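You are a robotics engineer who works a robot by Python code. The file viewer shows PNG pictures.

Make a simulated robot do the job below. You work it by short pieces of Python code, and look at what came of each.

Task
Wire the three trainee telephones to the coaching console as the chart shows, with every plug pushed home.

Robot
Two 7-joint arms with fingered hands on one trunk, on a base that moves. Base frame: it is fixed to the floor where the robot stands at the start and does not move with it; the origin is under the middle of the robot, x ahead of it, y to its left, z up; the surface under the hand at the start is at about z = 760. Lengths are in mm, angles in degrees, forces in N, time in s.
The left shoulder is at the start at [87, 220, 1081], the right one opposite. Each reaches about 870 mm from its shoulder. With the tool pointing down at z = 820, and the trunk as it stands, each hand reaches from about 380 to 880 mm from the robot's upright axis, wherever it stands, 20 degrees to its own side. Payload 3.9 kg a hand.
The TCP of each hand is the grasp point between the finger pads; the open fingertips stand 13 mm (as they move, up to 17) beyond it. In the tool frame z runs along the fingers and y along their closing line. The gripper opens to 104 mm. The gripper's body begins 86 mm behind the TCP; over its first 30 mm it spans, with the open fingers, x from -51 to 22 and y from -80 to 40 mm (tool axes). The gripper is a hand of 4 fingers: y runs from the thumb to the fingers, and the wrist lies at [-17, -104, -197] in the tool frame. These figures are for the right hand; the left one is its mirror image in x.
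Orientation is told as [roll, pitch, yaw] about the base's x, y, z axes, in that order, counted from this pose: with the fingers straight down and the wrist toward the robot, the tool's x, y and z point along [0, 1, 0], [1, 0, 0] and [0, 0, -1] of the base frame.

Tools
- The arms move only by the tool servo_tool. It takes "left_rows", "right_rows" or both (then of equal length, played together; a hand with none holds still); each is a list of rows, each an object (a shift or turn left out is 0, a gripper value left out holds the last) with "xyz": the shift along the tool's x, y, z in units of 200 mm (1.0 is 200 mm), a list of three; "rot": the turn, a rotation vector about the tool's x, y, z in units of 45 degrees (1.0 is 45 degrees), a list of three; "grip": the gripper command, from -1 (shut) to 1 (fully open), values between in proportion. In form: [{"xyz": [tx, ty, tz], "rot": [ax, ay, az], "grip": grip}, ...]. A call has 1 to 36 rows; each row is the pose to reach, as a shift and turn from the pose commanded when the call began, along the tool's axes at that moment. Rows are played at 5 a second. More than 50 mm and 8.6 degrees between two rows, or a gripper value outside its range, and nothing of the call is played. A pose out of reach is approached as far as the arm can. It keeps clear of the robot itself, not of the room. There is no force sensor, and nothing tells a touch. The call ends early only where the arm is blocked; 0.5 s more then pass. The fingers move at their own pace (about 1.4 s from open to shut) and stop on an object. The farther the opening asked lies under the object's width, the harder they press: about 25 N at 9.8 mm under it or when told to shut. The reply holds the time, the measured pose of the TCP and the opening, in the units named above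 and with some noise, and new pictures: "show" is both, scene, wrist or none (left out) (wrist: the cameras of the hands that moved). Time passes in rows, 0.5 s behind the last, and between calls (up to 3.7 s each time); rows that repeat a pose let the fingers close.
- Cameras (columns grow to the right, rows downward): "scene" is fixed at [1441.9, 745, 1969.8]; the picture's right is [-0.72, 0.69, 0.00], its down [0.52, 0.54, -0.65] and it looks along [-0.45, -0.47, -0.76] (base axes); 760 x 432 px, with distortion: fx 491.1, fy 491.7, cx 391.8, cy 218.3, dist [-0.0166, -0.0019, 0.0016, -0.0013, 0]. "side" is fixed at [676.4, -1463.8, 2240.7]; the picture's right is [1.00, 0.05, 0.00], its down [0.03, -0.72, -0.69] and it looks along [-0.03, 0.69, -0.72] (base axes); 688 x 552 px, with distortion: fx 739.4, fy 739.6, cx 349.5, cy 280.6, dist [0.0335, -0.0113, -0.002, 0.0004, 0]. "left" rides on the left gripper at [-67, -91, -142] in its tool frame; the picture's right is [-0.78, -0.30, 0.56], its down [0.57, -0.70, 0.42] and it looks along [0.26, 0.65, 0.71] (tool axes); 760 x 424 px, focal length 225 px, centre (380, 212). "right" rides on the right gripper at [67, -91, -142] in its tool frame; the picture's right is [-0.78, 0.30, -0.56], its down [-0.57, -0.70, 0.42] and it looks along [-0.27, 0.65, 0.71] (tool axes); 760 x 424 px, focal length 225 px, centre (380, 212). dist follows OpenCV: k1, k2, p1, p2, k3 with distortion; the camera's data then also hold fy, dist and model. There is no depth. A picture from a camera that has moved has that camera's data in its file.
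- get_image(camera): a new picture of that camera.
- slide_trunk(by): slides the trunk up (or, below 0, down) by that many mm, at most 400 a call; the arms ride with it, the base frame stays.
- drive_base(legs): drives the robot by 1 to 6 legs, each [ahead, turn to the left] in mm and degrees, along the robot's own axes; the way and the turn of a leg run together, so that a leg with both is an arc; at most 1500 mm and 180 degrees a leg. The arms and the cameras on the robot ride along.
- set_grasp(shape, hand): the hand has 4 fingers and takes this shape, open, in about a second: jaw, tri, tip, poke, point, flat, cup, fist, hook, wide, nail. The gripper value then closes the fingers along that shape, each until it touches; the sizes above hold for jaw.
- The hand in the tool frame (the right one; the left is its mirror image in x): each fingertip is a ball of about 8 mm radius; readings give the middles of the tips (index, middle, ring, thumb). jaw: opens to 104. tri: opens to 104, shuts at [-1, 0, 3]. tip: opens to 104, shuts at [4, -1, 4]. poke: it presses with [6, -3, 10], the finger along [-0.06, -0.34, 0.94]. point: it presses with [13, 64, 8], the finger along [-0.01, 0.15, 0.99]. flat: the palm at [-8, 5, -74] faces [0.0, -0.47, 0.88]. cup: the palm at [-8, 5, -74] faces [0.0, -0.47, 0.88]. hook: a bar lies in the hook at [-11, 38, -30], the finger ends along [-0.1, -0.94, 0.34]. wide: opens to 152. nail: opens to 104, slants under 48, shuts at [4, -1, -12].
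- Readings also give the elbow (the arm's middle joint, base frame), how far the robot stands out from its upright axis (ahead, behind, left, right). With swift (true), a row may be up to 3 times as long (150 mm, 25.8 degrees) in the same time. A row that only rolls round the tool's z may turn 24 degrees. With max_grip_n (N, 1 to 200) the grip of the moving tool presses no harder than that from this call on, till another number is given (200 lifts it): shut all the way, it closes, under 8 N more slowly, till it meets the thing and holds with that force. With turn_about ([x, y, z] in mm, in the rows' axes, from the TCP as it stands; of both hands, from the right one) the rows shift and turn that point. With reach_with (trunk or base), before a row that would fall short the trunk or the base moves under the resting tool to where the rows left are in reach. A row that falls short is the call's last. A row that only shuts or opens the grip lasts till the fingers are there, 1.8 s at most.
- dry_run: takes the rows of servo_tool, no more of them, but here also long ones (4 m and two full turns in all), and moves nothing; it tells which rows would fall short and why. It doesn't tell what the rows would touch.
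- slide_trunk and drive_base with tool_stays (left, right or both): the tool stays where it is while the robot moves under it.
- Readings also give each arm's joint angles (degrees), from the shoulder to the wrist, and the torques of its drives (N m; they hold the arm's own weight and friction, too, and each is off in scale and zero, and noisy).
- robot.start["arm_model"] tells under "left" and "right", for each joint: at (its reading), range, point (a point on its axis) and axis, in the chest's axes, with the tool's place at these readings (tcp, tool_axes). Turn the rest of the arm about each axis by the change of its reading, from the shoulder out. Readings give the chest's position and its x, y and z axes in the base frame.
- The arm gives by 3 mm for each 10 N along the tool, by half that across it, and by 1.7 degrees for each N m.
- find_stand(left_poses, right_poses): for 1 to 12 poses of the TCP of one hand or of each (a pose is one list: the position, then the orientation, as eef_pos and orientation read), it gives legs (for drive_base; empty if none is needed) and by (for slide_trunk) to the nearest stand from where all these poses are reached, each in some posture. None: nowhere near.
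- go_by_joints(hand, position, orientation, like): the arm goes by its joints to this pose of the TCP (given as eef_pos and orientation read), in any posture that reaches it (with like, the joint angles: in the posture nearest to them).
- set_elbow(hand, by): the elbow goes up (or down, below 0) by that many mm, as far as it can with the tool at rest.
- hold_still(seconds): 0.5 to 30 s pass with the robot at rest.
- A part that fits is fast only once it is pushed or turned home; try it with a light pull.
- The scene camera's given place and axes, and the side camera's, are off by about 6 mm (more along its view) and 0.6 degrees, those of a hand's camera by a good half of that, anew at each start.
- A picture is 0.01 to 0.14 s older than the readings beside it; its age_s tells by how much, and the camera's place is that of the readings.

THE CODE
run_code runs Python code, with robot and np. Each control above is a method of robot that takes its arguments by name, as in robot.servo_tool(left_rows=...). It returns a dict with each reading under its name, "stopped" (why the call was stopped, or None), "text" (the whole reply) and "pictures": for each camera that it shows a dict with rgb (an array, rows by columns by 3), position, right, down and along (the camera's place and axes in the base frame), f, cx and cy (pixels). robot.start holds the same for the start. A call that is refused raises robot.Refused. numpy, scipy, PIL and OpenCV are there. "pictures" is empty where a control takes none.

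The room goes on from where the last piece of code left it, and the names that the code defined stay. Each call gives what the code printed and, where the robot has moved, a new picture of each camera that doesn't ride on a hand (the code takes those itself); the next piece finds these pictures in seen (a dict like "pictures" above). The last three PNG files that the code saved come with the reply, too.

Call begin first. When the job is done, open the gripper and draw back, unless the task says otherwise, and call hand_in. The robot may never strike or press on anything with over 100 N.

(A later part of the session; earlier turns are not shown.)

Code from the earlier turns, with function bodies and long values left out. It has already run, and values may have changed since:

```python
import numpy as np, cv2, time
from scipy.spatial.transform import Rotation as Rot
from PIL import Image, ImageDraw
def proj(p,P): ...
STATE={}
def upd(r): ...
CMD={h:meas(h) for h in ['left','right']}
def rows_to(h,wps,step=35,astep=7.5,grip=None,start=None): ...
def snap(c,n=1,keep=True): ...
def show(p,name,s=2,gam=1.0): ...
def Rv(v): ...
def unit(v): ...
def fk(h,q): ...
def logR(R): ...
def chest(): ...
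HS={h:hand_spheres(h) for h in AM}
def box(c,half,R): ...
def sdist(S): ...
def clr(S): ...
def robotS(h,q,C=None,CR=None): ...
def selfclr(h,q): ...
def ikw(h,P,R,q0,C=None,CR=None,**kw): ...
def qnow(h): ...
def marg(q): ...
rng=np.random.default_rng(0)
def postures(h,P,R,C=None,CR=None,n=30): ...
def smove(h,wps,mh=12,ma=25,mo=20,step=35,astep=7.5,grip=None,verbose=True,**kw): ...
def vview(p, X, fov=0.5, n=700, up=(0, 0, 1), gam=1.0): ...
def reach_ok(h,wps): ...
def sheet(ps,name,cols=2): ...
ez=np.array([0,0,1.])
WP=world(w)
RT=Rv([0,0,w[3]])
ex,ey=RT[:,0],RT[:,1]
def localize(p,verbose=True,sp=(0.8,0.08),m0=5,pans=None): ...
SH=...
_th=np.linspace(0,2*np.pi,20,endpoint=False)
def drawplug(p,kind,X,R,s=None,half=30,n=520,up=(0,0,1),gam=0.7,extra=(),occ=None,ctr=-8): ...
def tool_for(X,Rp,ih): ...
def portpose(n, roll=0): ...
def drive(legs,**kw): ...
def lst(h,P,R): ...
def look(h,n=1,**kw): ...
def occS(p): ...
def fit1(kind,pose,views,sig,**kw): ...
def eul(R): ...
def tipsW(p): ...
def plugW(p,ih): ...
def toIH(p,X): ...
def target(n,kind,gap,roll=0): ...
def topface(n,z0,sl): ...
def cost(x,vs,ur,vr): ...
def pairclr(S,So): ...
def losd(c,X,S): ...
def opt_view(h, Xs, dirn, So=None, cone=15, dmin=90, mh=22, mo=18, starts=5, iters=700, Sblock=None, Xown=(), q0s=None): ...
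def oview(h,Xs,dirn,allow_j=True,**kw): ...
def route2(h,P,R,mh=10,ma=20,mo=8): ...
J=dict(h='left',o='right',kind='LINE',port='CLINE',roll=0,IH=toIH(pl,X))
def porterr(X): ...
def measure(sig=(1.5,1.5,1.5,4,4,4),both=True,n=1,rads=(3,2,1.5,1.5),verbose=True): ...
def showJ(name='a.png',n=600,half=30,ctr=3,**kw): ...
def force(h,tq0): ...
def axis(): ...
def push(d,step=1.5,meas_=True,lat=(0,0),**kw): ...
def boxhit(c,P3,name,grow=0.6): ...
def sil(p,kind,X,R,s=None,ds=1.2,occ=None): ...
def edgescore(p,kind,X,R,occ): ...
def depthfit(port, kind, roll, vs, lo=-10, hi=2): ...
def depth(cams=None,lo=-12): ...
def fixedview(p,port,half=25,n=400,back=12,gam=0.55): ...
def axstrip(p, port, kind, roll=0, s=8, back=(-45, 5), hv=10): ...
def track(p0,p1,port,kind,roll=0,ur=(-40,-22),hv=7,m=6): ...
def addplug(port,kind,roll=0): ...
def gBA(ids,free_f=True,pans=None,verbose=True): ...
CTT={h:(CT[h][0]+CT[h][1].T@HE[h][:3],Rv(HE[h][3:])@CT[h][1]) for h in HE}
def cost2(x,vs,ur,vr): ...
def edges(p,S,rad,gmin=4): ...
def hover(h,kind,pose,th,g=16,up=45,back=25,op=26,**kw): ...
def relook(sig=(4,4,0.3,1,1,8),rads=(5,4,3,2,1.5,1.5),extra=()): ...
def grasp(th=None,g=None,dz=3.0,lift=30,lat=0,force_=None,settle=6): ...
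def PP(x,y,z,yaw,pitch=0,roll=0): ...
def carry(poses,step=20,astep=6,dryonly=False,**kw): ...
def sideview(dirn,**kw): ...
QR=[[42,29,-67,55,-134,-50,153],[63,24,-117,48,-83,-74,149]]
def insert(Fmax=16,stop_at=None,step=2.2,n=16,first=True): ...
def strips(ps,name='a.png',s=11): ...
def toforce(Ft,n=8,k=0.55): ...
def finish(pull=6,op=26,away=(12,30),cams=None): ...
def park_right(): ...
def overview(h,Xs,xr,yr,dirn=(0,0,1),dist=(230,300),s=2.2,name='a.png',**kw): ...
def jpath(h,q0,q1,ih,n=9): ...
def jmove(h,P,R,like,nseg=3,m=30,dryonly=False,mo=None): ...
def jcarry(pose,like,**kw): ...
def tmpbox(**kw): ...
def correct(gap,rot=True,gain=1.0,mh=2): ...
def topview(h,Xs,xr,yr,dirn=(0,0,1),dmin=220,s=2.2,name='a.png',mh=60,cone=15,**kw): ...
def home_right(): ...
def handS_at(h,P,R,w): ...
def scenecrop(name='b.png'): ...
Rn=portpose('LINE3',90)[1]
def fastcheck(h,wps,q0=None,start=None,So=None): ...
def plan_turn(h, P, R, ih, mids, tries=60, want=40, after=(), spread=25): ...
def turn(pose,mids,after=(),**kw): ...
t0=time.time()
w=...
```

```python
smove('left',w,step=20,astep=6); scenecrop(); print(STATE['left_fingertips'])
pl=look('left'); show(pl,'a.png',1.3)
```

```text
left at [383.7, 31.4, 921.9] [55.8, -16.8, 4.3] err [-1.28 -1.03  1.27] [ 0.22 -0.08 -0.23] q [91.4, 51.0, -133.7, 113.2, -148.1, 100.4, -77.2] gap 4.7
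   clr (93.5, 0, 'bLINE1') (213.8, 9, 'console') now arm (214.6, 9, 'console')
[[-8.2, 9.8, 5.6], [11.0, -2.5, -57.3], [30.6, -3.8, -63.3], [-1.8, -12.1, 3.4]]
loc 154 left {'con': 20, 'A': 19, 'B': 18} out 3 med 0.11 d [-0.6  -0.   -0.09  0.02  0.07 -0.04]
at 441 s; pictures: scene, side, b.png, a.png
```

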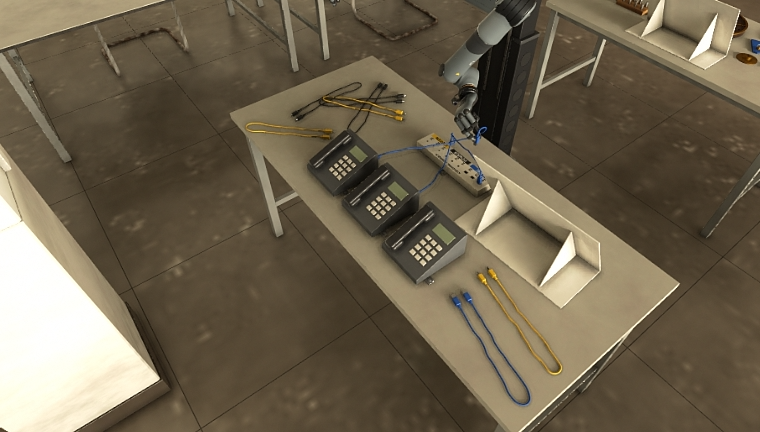

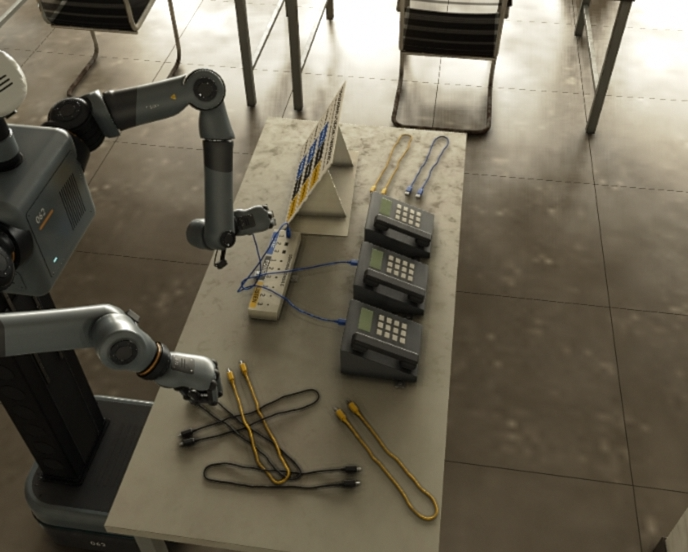

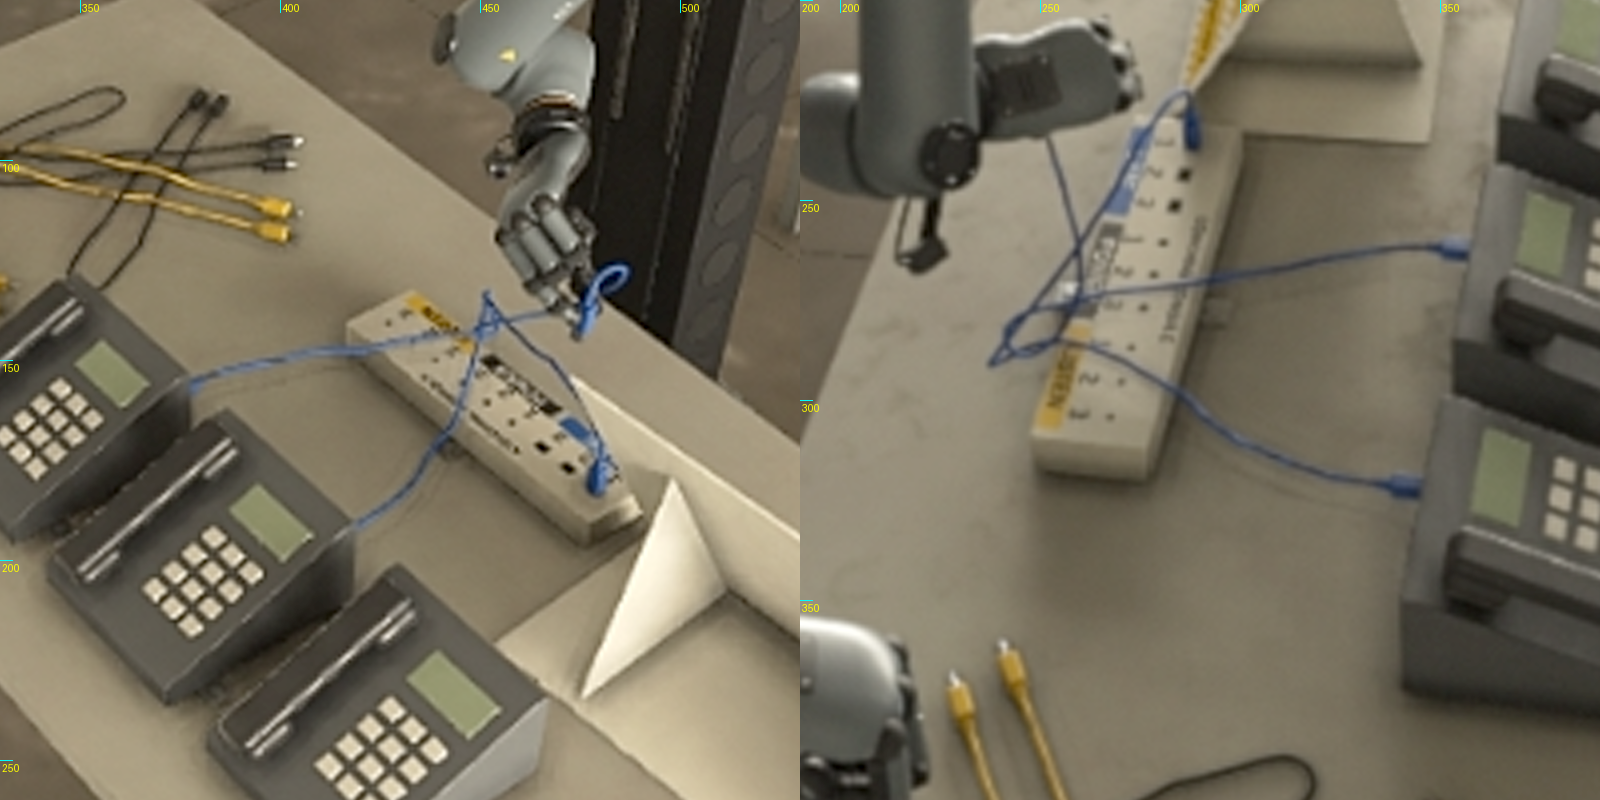

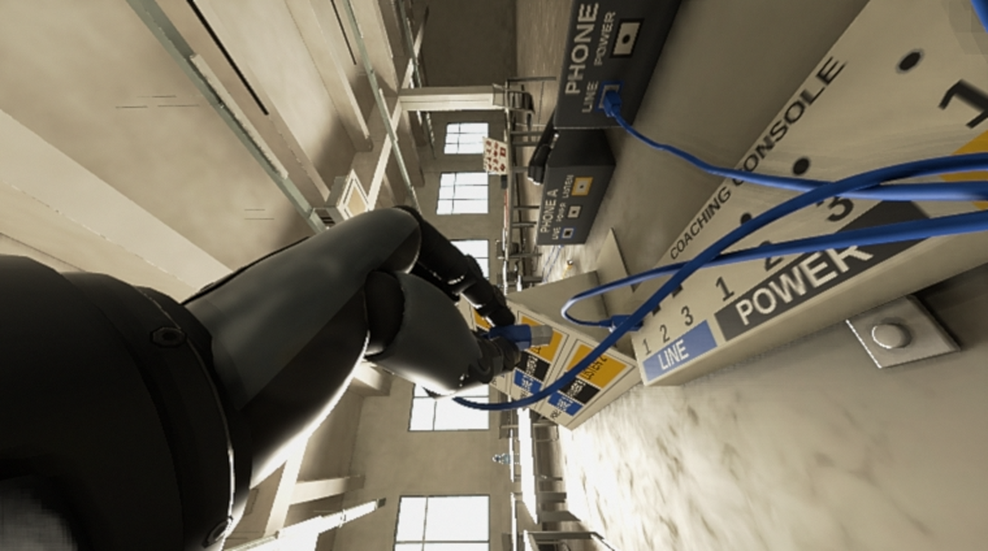

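```python
X=fit1('LINE',plugW(pl,J['IH']),[pl],(2,1,0.7,2,3,6),rads=(4,3,2,1.5,1.5)); J['IH']=toIH(pl,X)
carry([(np.array([440,42,890.]),Rn),(np.array([432,42,845.]),Rn),target('LINE3','LINE',14,90)],step=12,mh=6)
tmpbox(c=box([385,-60,820],[60,130,45],RT))
ok=sideview([0.85,-0.15,0.5],q0s=QR+[[93,-11,-116,45,-119,-60,138]],cone=30,starts=8)
tmpbox()
measure(sig=(1.5,1.5,1.5,3,4,5),rads=(4,3,2,1.5,1.5),both=ok); showJ(); scenecrop()
```

```text
fit LINE [(154, 40, 81)] dx [ 0.41  0.29  0.45 -1.83  0.29 -1.2 ] sd [0.19 0.27 0.64 1.31 2.01 0.82] {}
left at [421.3, 39.8, 841.1] [55.0, -18.1, 2.6] err [-1.69 -0.5   0.37] [-0.05 -0.26 -0.34] q [79.8, 42.3, -132.9, 94.5, -152.7, 93.2, -75.4] gap 5.0
   clr (26.8, 36, 'console') (128.4, 9, 'console') now arm (129.5, 9, 'console')
  cand 5.93 pen 0.0 L 316 ang 59 [602. -92. 956.] [-30. -22.  82.] [  87.   -8. -121.   36.   81.   12.    7.]
loc 155 left {'con': 3, 'A': 24, 'B': 17} out 0 med 0.09 d [-0.37  0.17  0.4  -0.02 -0.02 -0.03]
loc 156 right {'con': 6, 'B': 26} out 1 med 0.09 d [-0.03 -0.02  0.69  0.01  0.01 -0.05]
fit LINE [(155, 19, 63)] dx [-1.75 -0.65 -0.83  1.21  1.47  3.08] sd [0.36 0.58 1.35 2.22 2.75 1.2 ] {}
   TIP (in, y, z) [-16.99  -0.07  -1.85] ANG [1.4  1.45 3.24] fingers [ -7.4   9.    3.7   1.8 -11.5   1.7] perr [-1.29  0.3   0.67]
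at 450 s; pictures: scene, side, a.png, b.png
```

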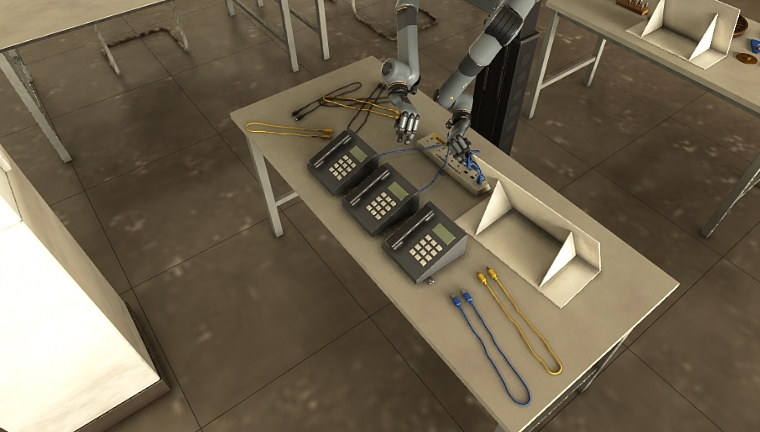

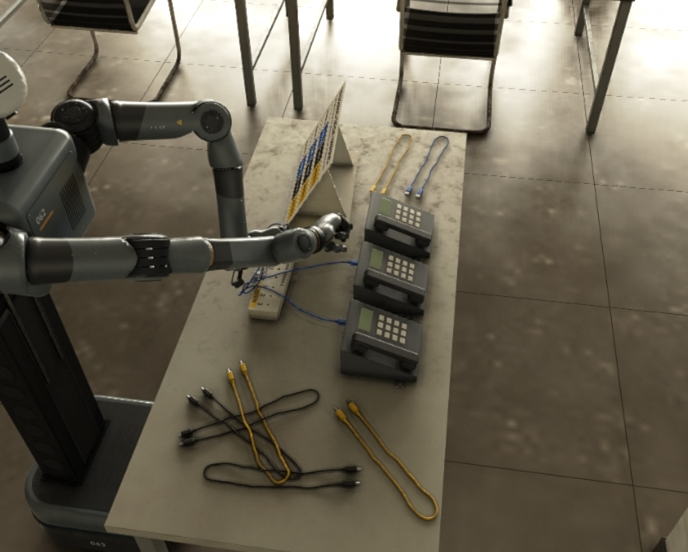

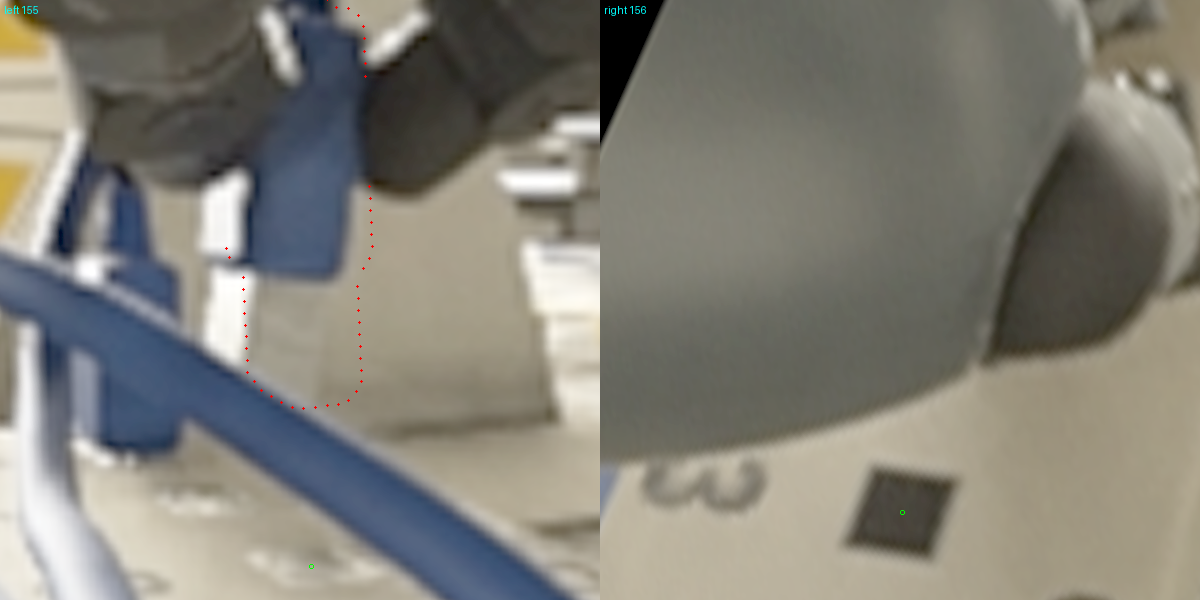

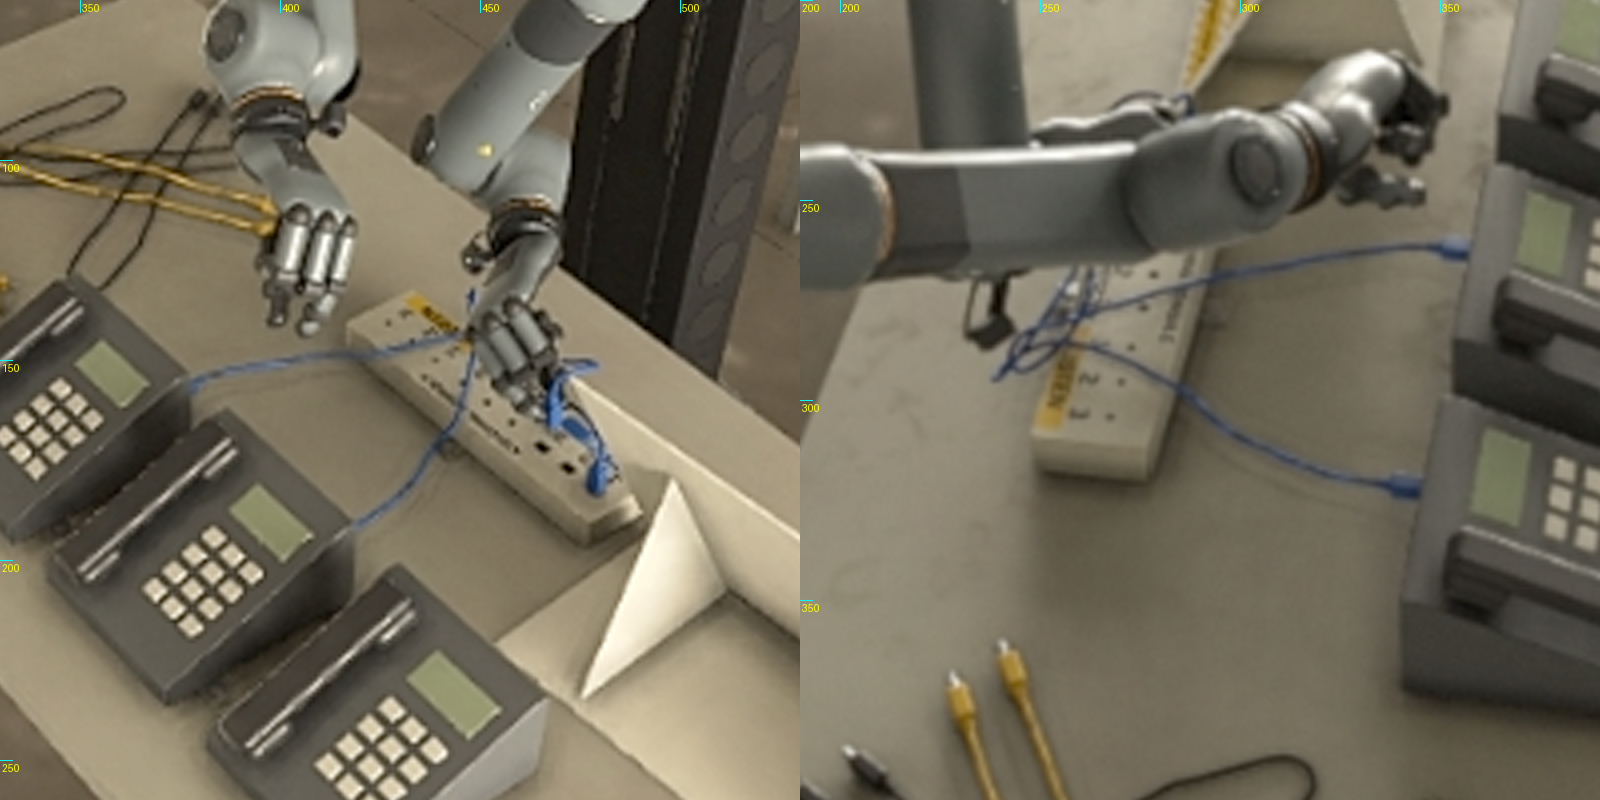

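```python
import inspect
p=look('left'); show(p,'a.png',1.6,gam=0.7)
X0=plugW(p,J['IH']); res=[]
for dy in (-10,0,10):
    Xs=(X0[0]+X0[1]@Rv([0,0,0])@np.array([-16,0,0])-X0[1]@Rv([0,0,dy])@np.array([-16,0,0]),X0[1]@Rv([0,0,dy]))
    X=fit1('LINE',Xs,[p],(2.5,2.5,1.5,4,4,6),rads=(4,3,2,1.5,1.5)); print(dy,porterr(X)); res.append(X)
sheet([drawplug(p,'LINE',*X,n=520,occ=occS(p),half=32,gam=0.55,ctr=0) for X in res],'b.png',3)
scenecrop('c.png')
```

```text
loc 157 left {'con': 3, 'A': 24, 'B': 17} out 0 med 0.09 d [-0.59 -0.03  0.31 -0.02 -0.02 -0.03]
fit LINE [(157, 30, 62)] dx [ 0.02 -0.6  -0.7  -1.19  2.39  2.92] sd [0.3  0.55 1.38 1.53 3.24 1.36] {}
-10 (array([-17.13,  -4.39,  -3.76]), array([ 0.26,  3.98, -3.79]))
fit LINE [(157, 22, 59)] dx [-0.22  0.04 -0.08  2.43  0.05 -0.78] sd [0.42 0.56 1.44 2.12 2.76 1.09] {}
0 (array([-17.18,  -0.35,  -2.02]), array([3.81, 1.57, 2.43]))
fit LINE [(157, 21, 60)] dx [ 1.33 -0.19 -1.13  0.88  5.97 -7.81] sd [0.34 0.5  1.29 2.56 2.19 1.  ] {}
10 (array([-16.04,   1.81,  -5.63]), array([1.61, 7.45, 5.49]))
at 451 s; pictures: scene, side, a.png, b.png, c.png
```

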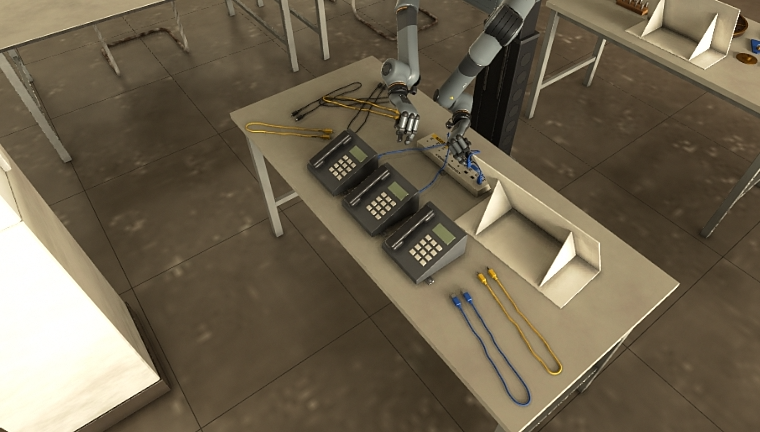

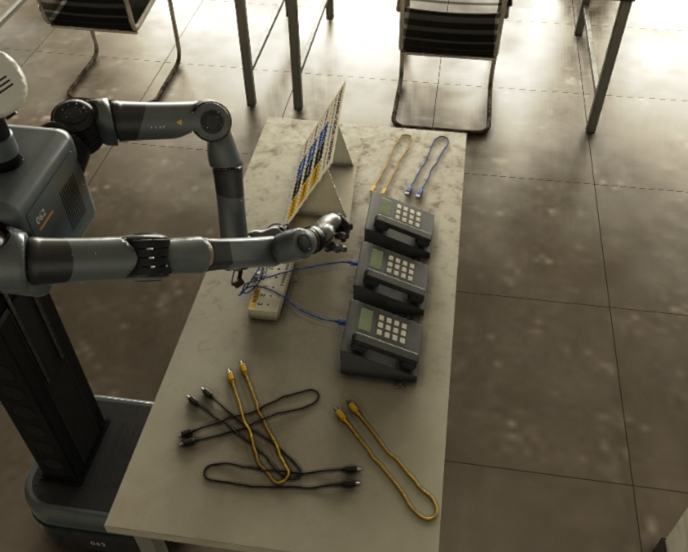

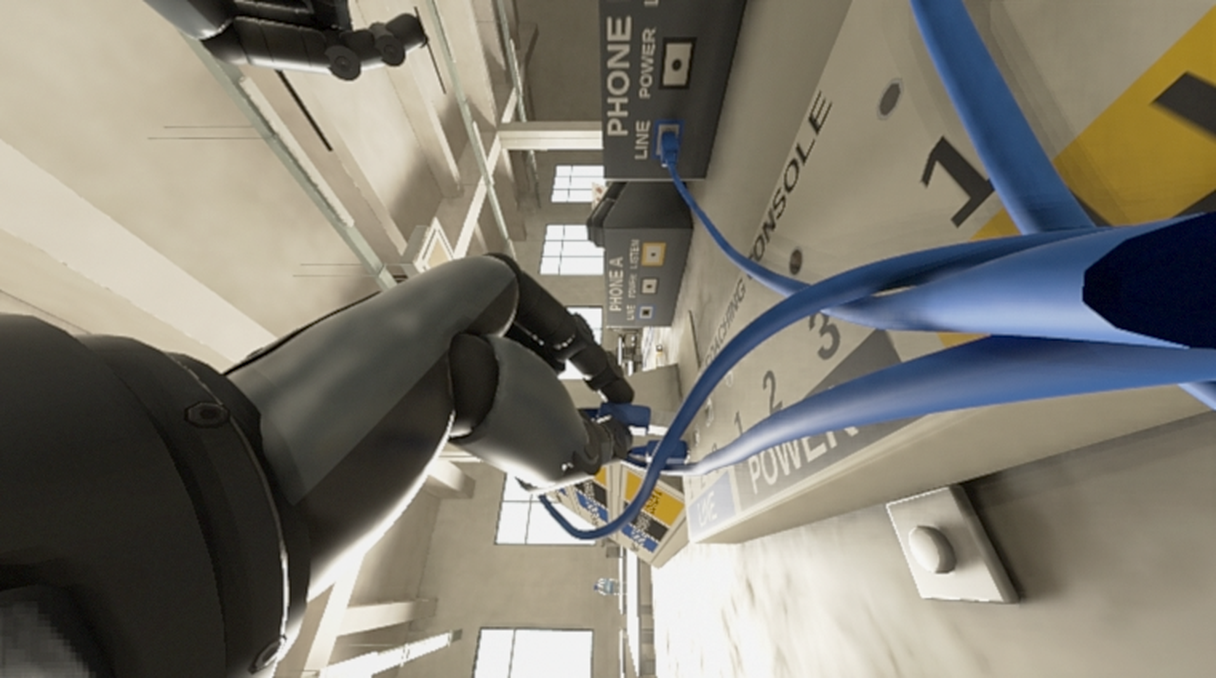

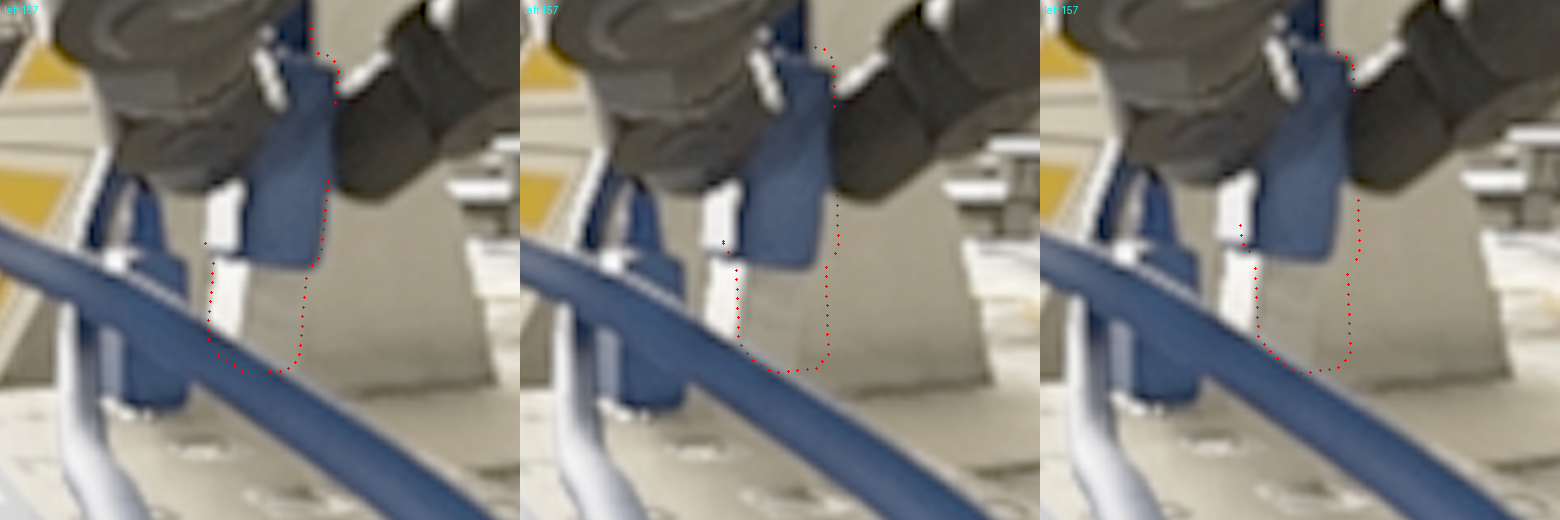

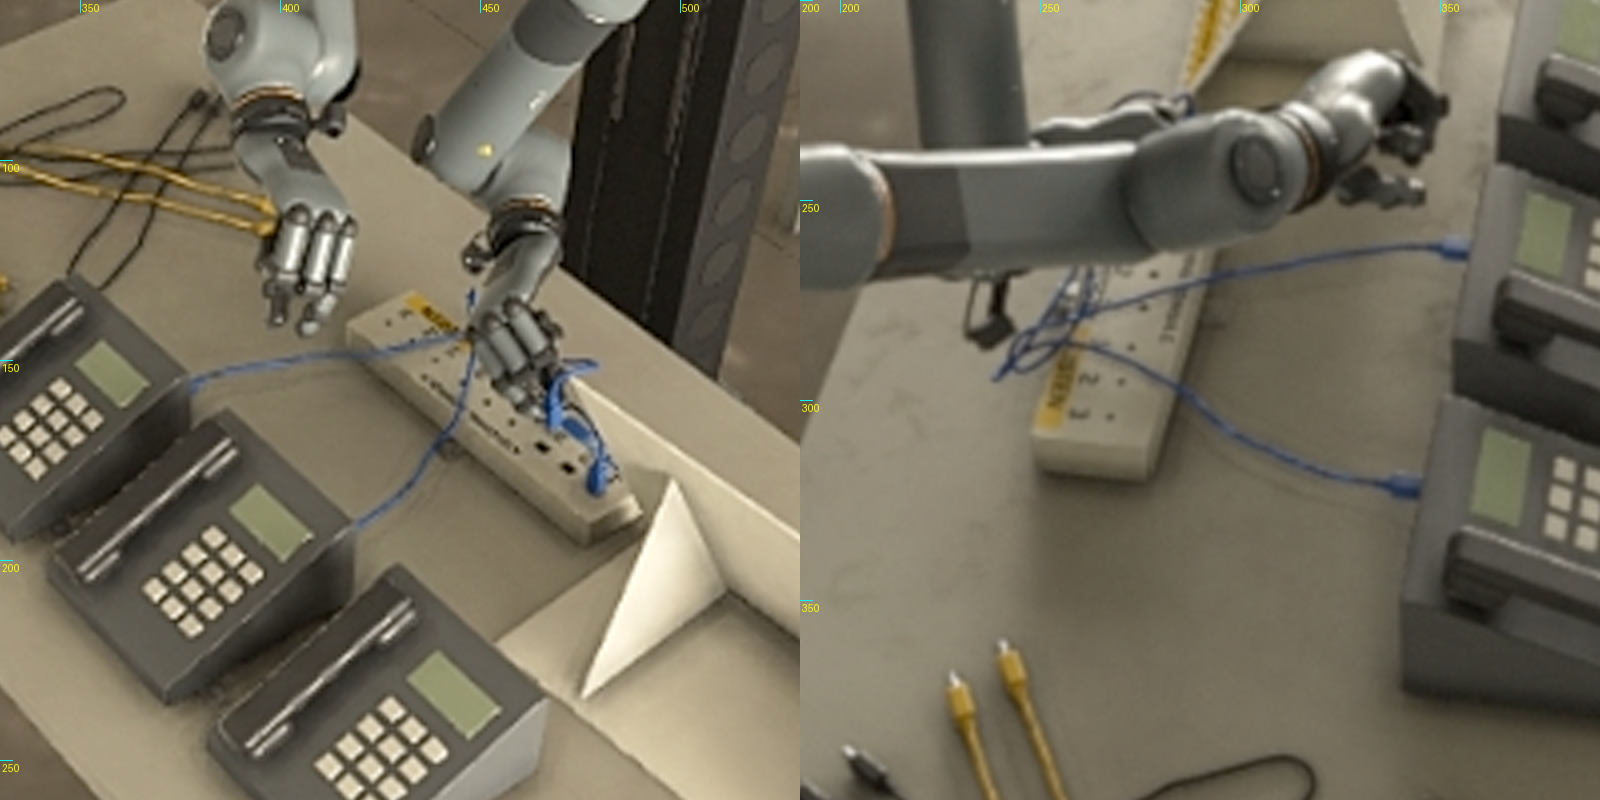

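```python
J['X']=res[0]; J['IH']=toIH(p,res[0]); correct(7,rot=True,gain=0.9)
upd(robot.hold_still(seconds=1.5))
measure(sig=(1.5,1.5,2.5,3,3,3),both=False); pr=localize(snap('right'))
J['vs']=J['vs']+[pr]; showJ(n=650,half=35)
```

```text
to home: clr (3.7, 8, 'console') (105.5, 9, 'console') other 114 marg 9
loc 158 left {'con': 4, 'A': 25, 'B': 16} out 1 med 0.10 d [-0.67 -0.03  0.25  0.02 -0.02 -0.02]
fit LINE [(158, 36, 57)] dx [-0.6   0.5  -1.36 -1.59  1.66  1.05] sd [0.44 0.76 1.82 1.52 2.23 0.97] {}
   TIP (in, y, z) [-7.78  0.65 -2.01] ANG [-1.63  2.05  0.38] fingers [ -7.4   9.    3.7   1.8 -11.5   1.7] perr [-0.84  0.56  1.8 ]
loc 159 right {'con': 5, 'B': 26} out 1 med 0.08 d [-0.01 -0.53  0.37  0.04 -0.01 -0.07]
at 454 s; pictures: scene, side, a.png
```

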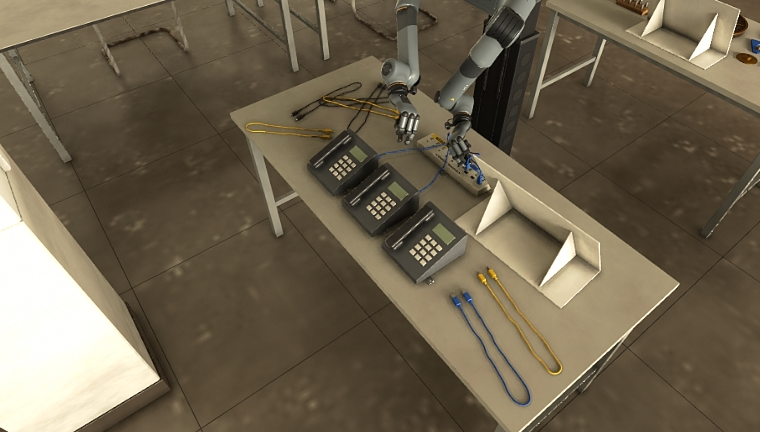

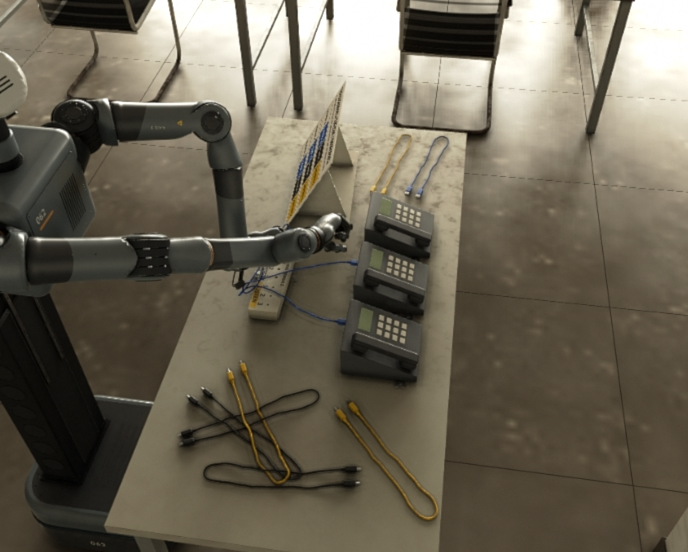

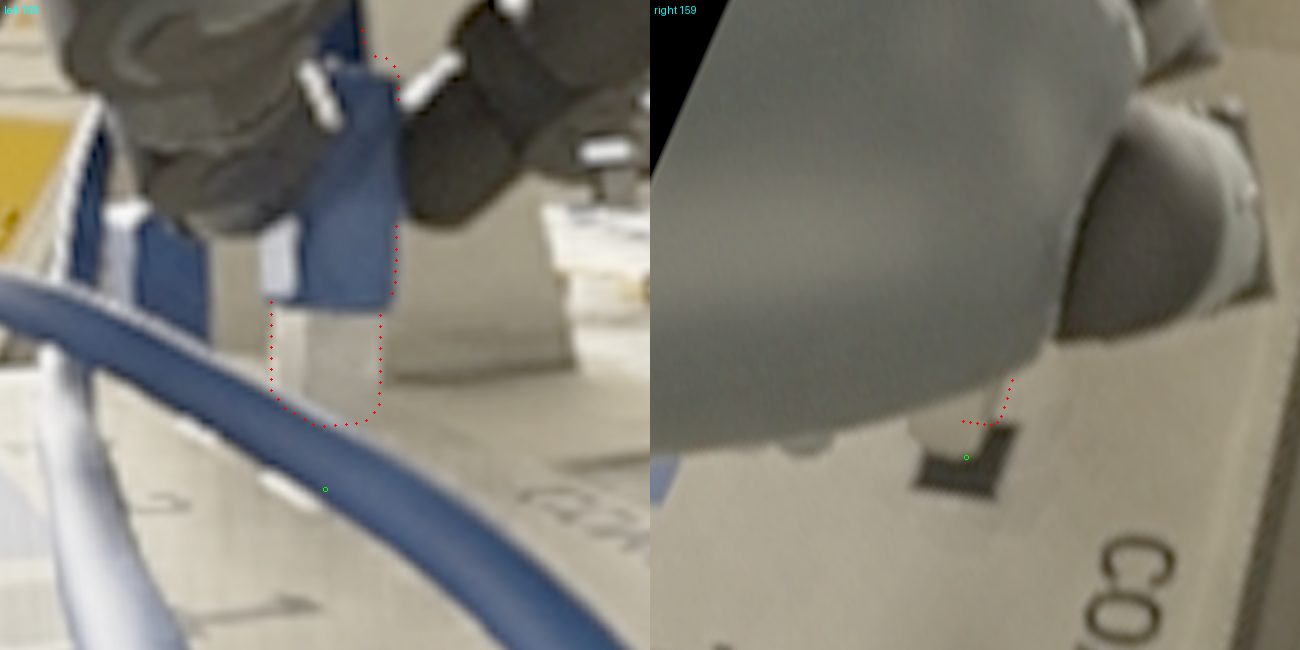

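```python
import time
C,CR=chest(); P,R=CMD['left']; Ph=P-ez*20
for dx,dy,dyaw in [(0,0,0),(60,0,0),(100,0,0),(130,0,0),(60,0,15),(100,0,15),(60,60,0),(100,60,15),(60,0,25)]:
    C2=C+CR@[dx,dy,0]; CR2=CR@Rv([0,0,dyaw]); out=[]
    for Pp in (P,Ph):
        q,e=ikw('left',Pp,R,qnow('left'),C2,CR2,marg=12); out.append((round(marg(q)),round(e,1),round(selfclr('left',q)),clr(robotS('left',q,C2,CR2)[len(HS['left']):])[0]))
    print(dx,dy,dyaw,out,q.round(), 'right shoulder dist',np.linalg.norm(C2+CR2@[87,-220,0]-[560,-10,900]).round())
Xp,Rp=portpose('LINE3',90)
t=time.time()
res=opt_view('right',[Xp+ez*6,Xp+ez*16],[0.8,-0.45,0.35],Xown=[Xp-ex*25,Xp-ey*30,Xp+ez*40],q0s=QR)
for c,pen,P,R,L,ang,q in res: print('  cand %.2f pen %.1f L %.0f ang %.0f'%(c,pen,L,ang),(P+R@CTT['right'][0]).round(),q.round())
print(time.time()-t)
```

```text
0 0 0 [(12, np.float64(0.0), 208, 123.8), (12, np.float64(0.0), 208, 105.6)] [  78.   38. -135.   90. -152.   90.  -68.] right shoulder dist 875.0
60 0 0 [(12, np.float64(10.4), 155, 119.6), (12, np.float64(10.8), 155, 100.8)] [  76.   40. -135.   98. -152.   98.  -64.] right shoulder dist 840.0
100 0 0 [(12, np.float64(17.2), 122, 116.9), (12, np.float64(17.5), 120, 97.5)] [  74.   40. -135.  102. -152.  103.  -61.] right shoulder dist 817.0
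130 0 0 [(12, np.float64(28.3), 108, 117.4), (12, np.float64(25.9), 105, 96.7)] [  73.   41. -135.  105. -152.  103.  -60.] right shoulder dist 802.0
60 0 15 [(12, np.float64(0.0), 183, 123.3), (12, np.float64(2.0), 184, 105.2)] [  82.   24. -135.   89. -152.   92.  -70.] right shoulder dist 789.0
100 0 15 [(12, np.float64(6.8), 147, 121.9), (12, np.float64(10.1), 149, 103.5)] [  81.   25. -135.   95. -152.   97.  -67.] right shoulder dist 768.0
60 60 0 [(12, np.float64(0.0), 136, 119.8), (12, np.float64(0.0), 136, 101.3)] [  75.   35. -130.   98. -151.  103.  -65.] right shoulder dist 799.0
100 60 15 [(12, np.float64(0.0), 129, 120.1), (12, np.float64(0.1), 129, 101.8)] [  79.   20. -130.   95. -152.  103.  -70.] right shoulder dist 726.0
60 0 25 [(12, np.float64(0.0), 198, 124.6), (12, np.float64(0.0), 193, 106.6)] [  84.   13. -134.   82. -152.   88.  -75.] right shoulder dist 753.0
  cand 5.79 pen 0.0 L 301 ang 44 [ 481. -198.  975.] [ 65.  -9. -75.  24.  -7.  63. -17.]
  cand 5.85 pen 0.0 L 293 ang 44 [ 475. -178.  990.] [ 66.   2. -93.  50.  68. -34.  94.]
  cand 5.87 pen 0.0 L 293 ang 46 [ 473. -214.  935.] [  85.   -8. -128.   23. -118.  -82.  144.]
  cand 5.93 pen 0.0 L 361 ang 44 [ 489. -241. 1018.] [ 63. -10. -34.  22.  82. -25.  -8.]
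  cand 6.01 pen 0.0 L 245 ang 59 [ 416. -191.  880.] [  67.   -3.  -88.   30. -143.  -59.  149.]
9.067116737365723
at 454 s; pictures: none, as the robot has not moved
```

```python
pl=J['vs'][0]; pr=localize(snap('right',4)); X=J['X']; d=unit(X[0]+X[1][:,0]*6-pl['position'])
ims=[]
def nosepts(X):
    s=SH['LINE']; out=[]
    for x,c in ((s['ln'],s['ch']),(s['ln']-s['ch'],0),(0,0)):
        w=s['wn']/2-c; hh=s['hn']/2-c
        out.append([X[0]+X[1]@[x,a*w,b*hh] for a,b in ((1,1),(1,-1),(-1,-1),(-1,1),(1,1))])
    return np.array(out)
from PIL import ImageDraw
for k in (None,0,-3,-6):
    v=vview(pr,WP['LINE3']+ez*6,0.055,500,gam=0.8); a=v['rgb'].astype(float); a=np.clip((a-70)*2.2,0,255).astype(np.uint8); im=Image.fromarray(a); dr=ImageDraw.Draw(im)
    if k is not None:
        Xk=(X[0]+d*k,X[1]); N=nosepts(Xk); print(k,porterr(Xk)[0])
        for ring in N[:2]: dr.line([tuple(proj(v,x)) for x in ring],fill=(255,0,0))
        for i in range(4): dr.line([tuple(proj(v,N[1][i])),tuple(proj(v,N[2][i]))],fill=(255,0,0))
    ims.append(im)
sheet(ims,'a.png',2)
```

```text
loc 160 right {'con': 5, 'B': 26} out 1 med 0.08 d [-0.01 -0.53  0.38  0.04 -0.01 -0.07]
0 [-7.78  0.65 -2.01]
-3 [-8.26 -0.41  0.75]
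-6 [-8.74 -1.47  3.52]
at 454 s; pictures: a.png
```

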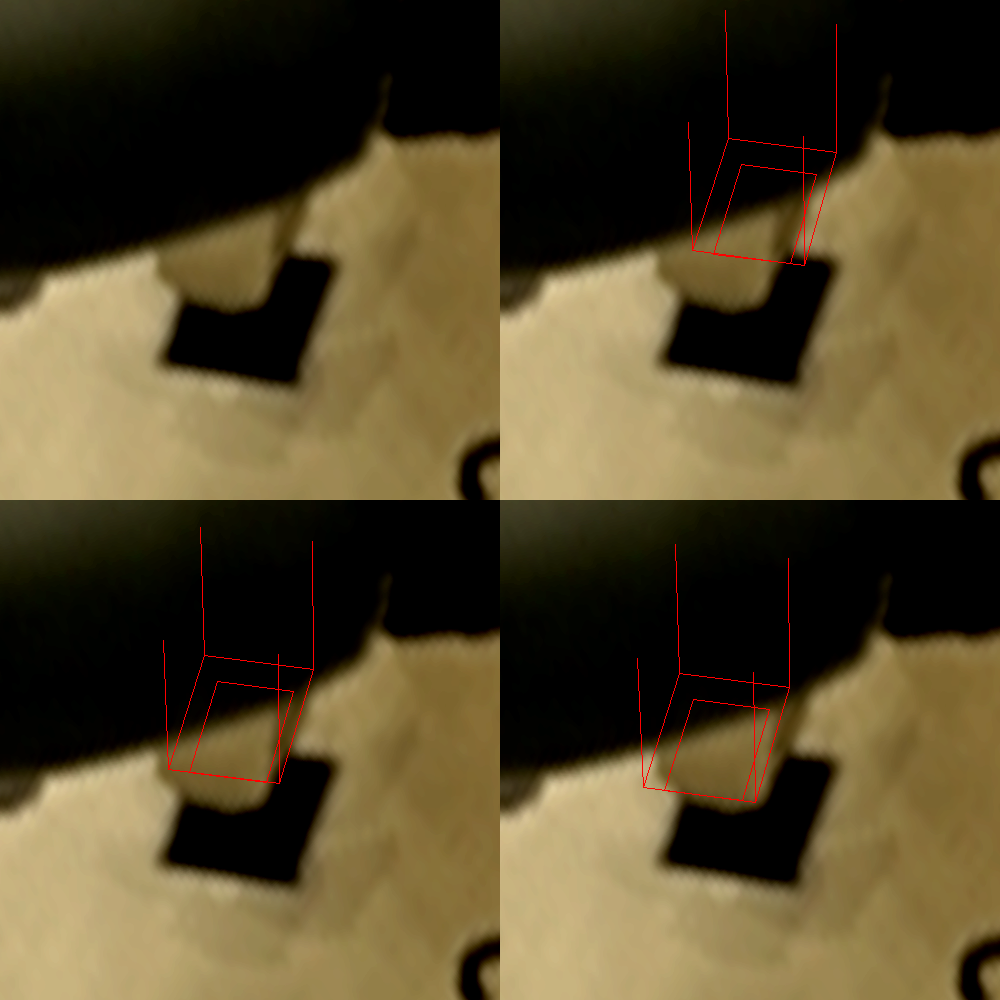

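```python
Xk=(X[0]+d*-5.5,X[1]); print('tips in plug',[(Xk[1].T@(t-Xk[0])).round(1) for t in tipsW(pl)])
J['X']=Xk; J['IH']=toIH(pl,Xk); correct(3.5,rot=False); upd(robot.hold_still(seconds=1.0))
measure(sig=(1,0.7,0.4,1,1,2),both=False); pr=localize(snap('right',4)); J['vs']=J['vs']+[pr]
def noseview(pr,X,c=(70,2.2),fov=0.055,draw=True,n=500):
    v=vview(pr,WP[J['port']]-portpose(J['port'],J['roll'])[1][:,0]*6,fov,n,gam=0.8); a=v['rgb'].astype(float); a=np.clip((a-c[0])*c[1],0,255).astype(np.uint8); im=Image.fromarray(a); dr=ImageDraw.Draw(im)
    if draw:
        N=nosepts(X)
        for ring in N[:2]: dr.line([tuple(proj(v,x)) for x in ring],fill=(255,0,0))
        for i in range(4): dr.line([tuple(proj(v,N[1][i])),tuple(proj(v,N[2][i]))],fill=(255,0,0))
    return im
sheet([noseview(pr,J['X'],draw=False),noseview(pr,J['X']),noseview(J['vs'][0],J['X'],(20,1.1),0.12,False),noseview(J['vs'][0],J['X'],(20,1.1),0.12)],'a.png',2)
```

```text
tips in plug [array([-13.5,  14.1,  -0.5]), array([-14.3,  -8.4,  -1.3])]
loc 161 left {'con': 4, 'A': 24, 'B': 16} out 2 med 0.09 d [-0.56  0.07  0.43 -0.01 -0.02  0.05]
Traceback (most recent call last):
  File "code25", line 65, in fitplugs
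    S=sil(p,kind,X,R,s,occ=None if occs is None else occs[vi])
  File "code48", line 8, in sil
    S=_sil0(p,kind,X,R,s,ds,occ)
  File "code25", line 19, in sil
    Vs=[X+v@R.T for v in plugverts(kind,s)]; UV=[proj(p,v) for v in Vs]; Hs=[ConvexHull(u) for u in UV]; out=[]
                         ~~~~~~~~~^^^^^^^^
  File "code25", line 16, in plugverts
    boot=np.r_[ring(-s['L'],s['r0']),ring(-s['L']-s['lb'],s['r1'])]
               ~~~~^^^^^^^^^^^^^^^^^
TypeError: 'numpy.ndarray' object is not callable
at 456 s; pictures: scene, side
```

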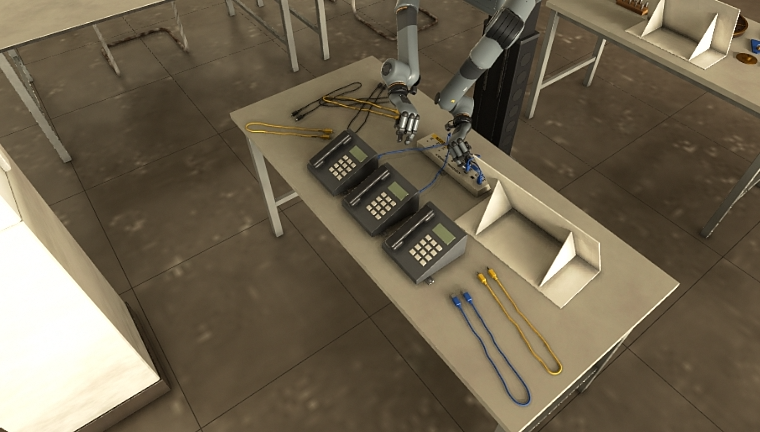

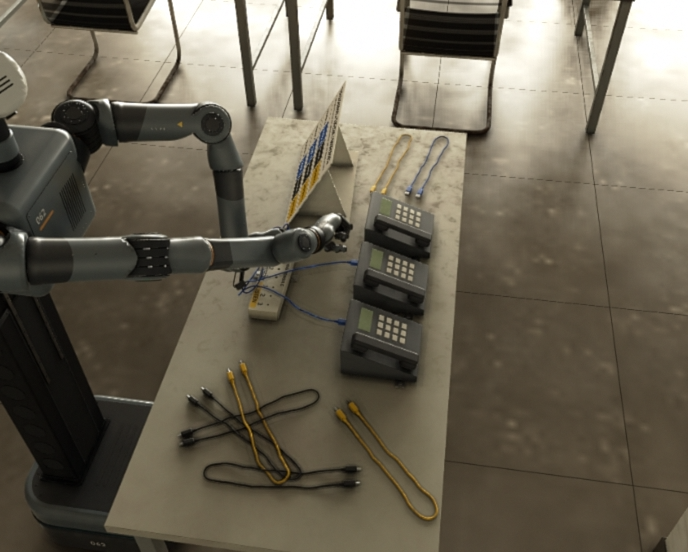

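```python
import linecache
def ring(x,r): return np.c_[np.full(20,x),r*np.cos(_th),r*np.sin(_th)]
def nosepts(X):
    s=SH[J['kind']]; out=[]
    for x,c in ((s['ln'],s['ch']),(s['ln']-s['ch'],0),(0,0)):
        w=s['wn']/2-c; hh=s['hn']/2-c
        out.append([X[0]+X[1]@[x,a*w,b*hh] for a,b in ((1,1),(1,-1),(-1,-1),(-1,1),(1,1))])
    return np.array(out)
def noseview(pr,X,c=(70,2.2),fov=0.055,draw=True,n=500):
    v=vview(pr,WP[J['port']]-portpose(J['port'],J['roll'])[1][:,0]*6,fov,n,gam=0.8); a=v['rgb'].astype(float); a=np.clip((a-c[0])*c[1],0,255).astype(np.uint8); im=Image.fromarray(a); dr=ImageDraw.Draw(im)
    if draw:
        N=nosepts(X)
        for rg in N[:2]: dr.line([tuple(proj(v,x)) for x in rg],fill=(255,0,0))
        for i in range(4): dr.line([tuple(proj(v,N[1][i])),tuple(proj(v,N[2][i]))],fill=(255,0,0))
    return im
import types
FN={k:v for k,v in globals().items() if isinstance(v,types.FunctionType)}
def fixfn():
    for k,v in FN.items():
        if not callable(globals().get(k)): globals()[k]=v; print('restored',k)
print(sorted(k for k in FN if len(k)<6))
measure(sig=(1,0.7,0.4,1,1,2),both=False); pr=localize(snap('right',4)); J['vs']=J['vs']+[pr]
sheet([noseview(pr,J['X'],draw=False),noseview(pr,J['X']),noseview(J['vs'][0],J['X'],(20,1.1),0.12,False),noseview(J['vs'][0],J['X'],(20,1.1),0.12)],'a.png',2)
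```

```text
['BA', 'G', 'PP', 'R2ori', 'Rv', '_sil0', 'axis', 'best', 'blob', 'box', 'calib', 'camR', 'carry', 'check', 'chest', 'clr', 'cost', 'cost2', 'crop', 'depth', 'drive', 'dry', 'edges', 'eul', 'fit1', 'fk', 'flat', 'force', 'gBA', 'goj', 'goto', 'grasp', 'gray', 'grid', 'grip', 'handS', 'hover', 'ik', 'ikw', 'jmove', 'jpath', 'logR', 'look', 'los', 'losd', 'lst', 'marg', 'meas', 'move', 'occS', 'onz', 'ori2R', 'oview', 'perr', 'pic', 'play', 'plugW', 'proj', 'push', 'qnow', 'ray', 'rect', 'rel', 'ring', 'route', 'sdist', 'sgoj', 'sheet', 'show', 'showJ', 'sil', 'smove', 'snap', 'stand', 'sync', 'tex', 'tipsW', 'toIH', 'track', 'tri', 'trunk', 'turn', 'unit', 'upd', 'view', 'vview', 'world']
loc 162 left {'con': 4, 'A': 24, 'B': 16} out 2 med 0.09 d [-0.57  0.06  0.43 -0.02 -0.02  0.04]
fit LINE [(162, 33, 67)] dx [-2.01 -0.03 -0.1   0.    0.14  0.48] sd [0.28 0.21 0.38 0.9  0.95 0.65] {}
   TIP (in, y, z) [-5.57 -0.64  0.16] ANG [-1.61  2.17  0.87] fingers [ -7.4   9.    3.7   1.8 -11.5   1.7] perr [-1.55  0.55  1.26]
loc 163 right {'con': 5, 'B': 26} out 1 med 0.08 d [ 0.01 -0.5   0.36  0.04 -0.01 -0.07]
at 457 s; pictures: scene, side, a.png
```

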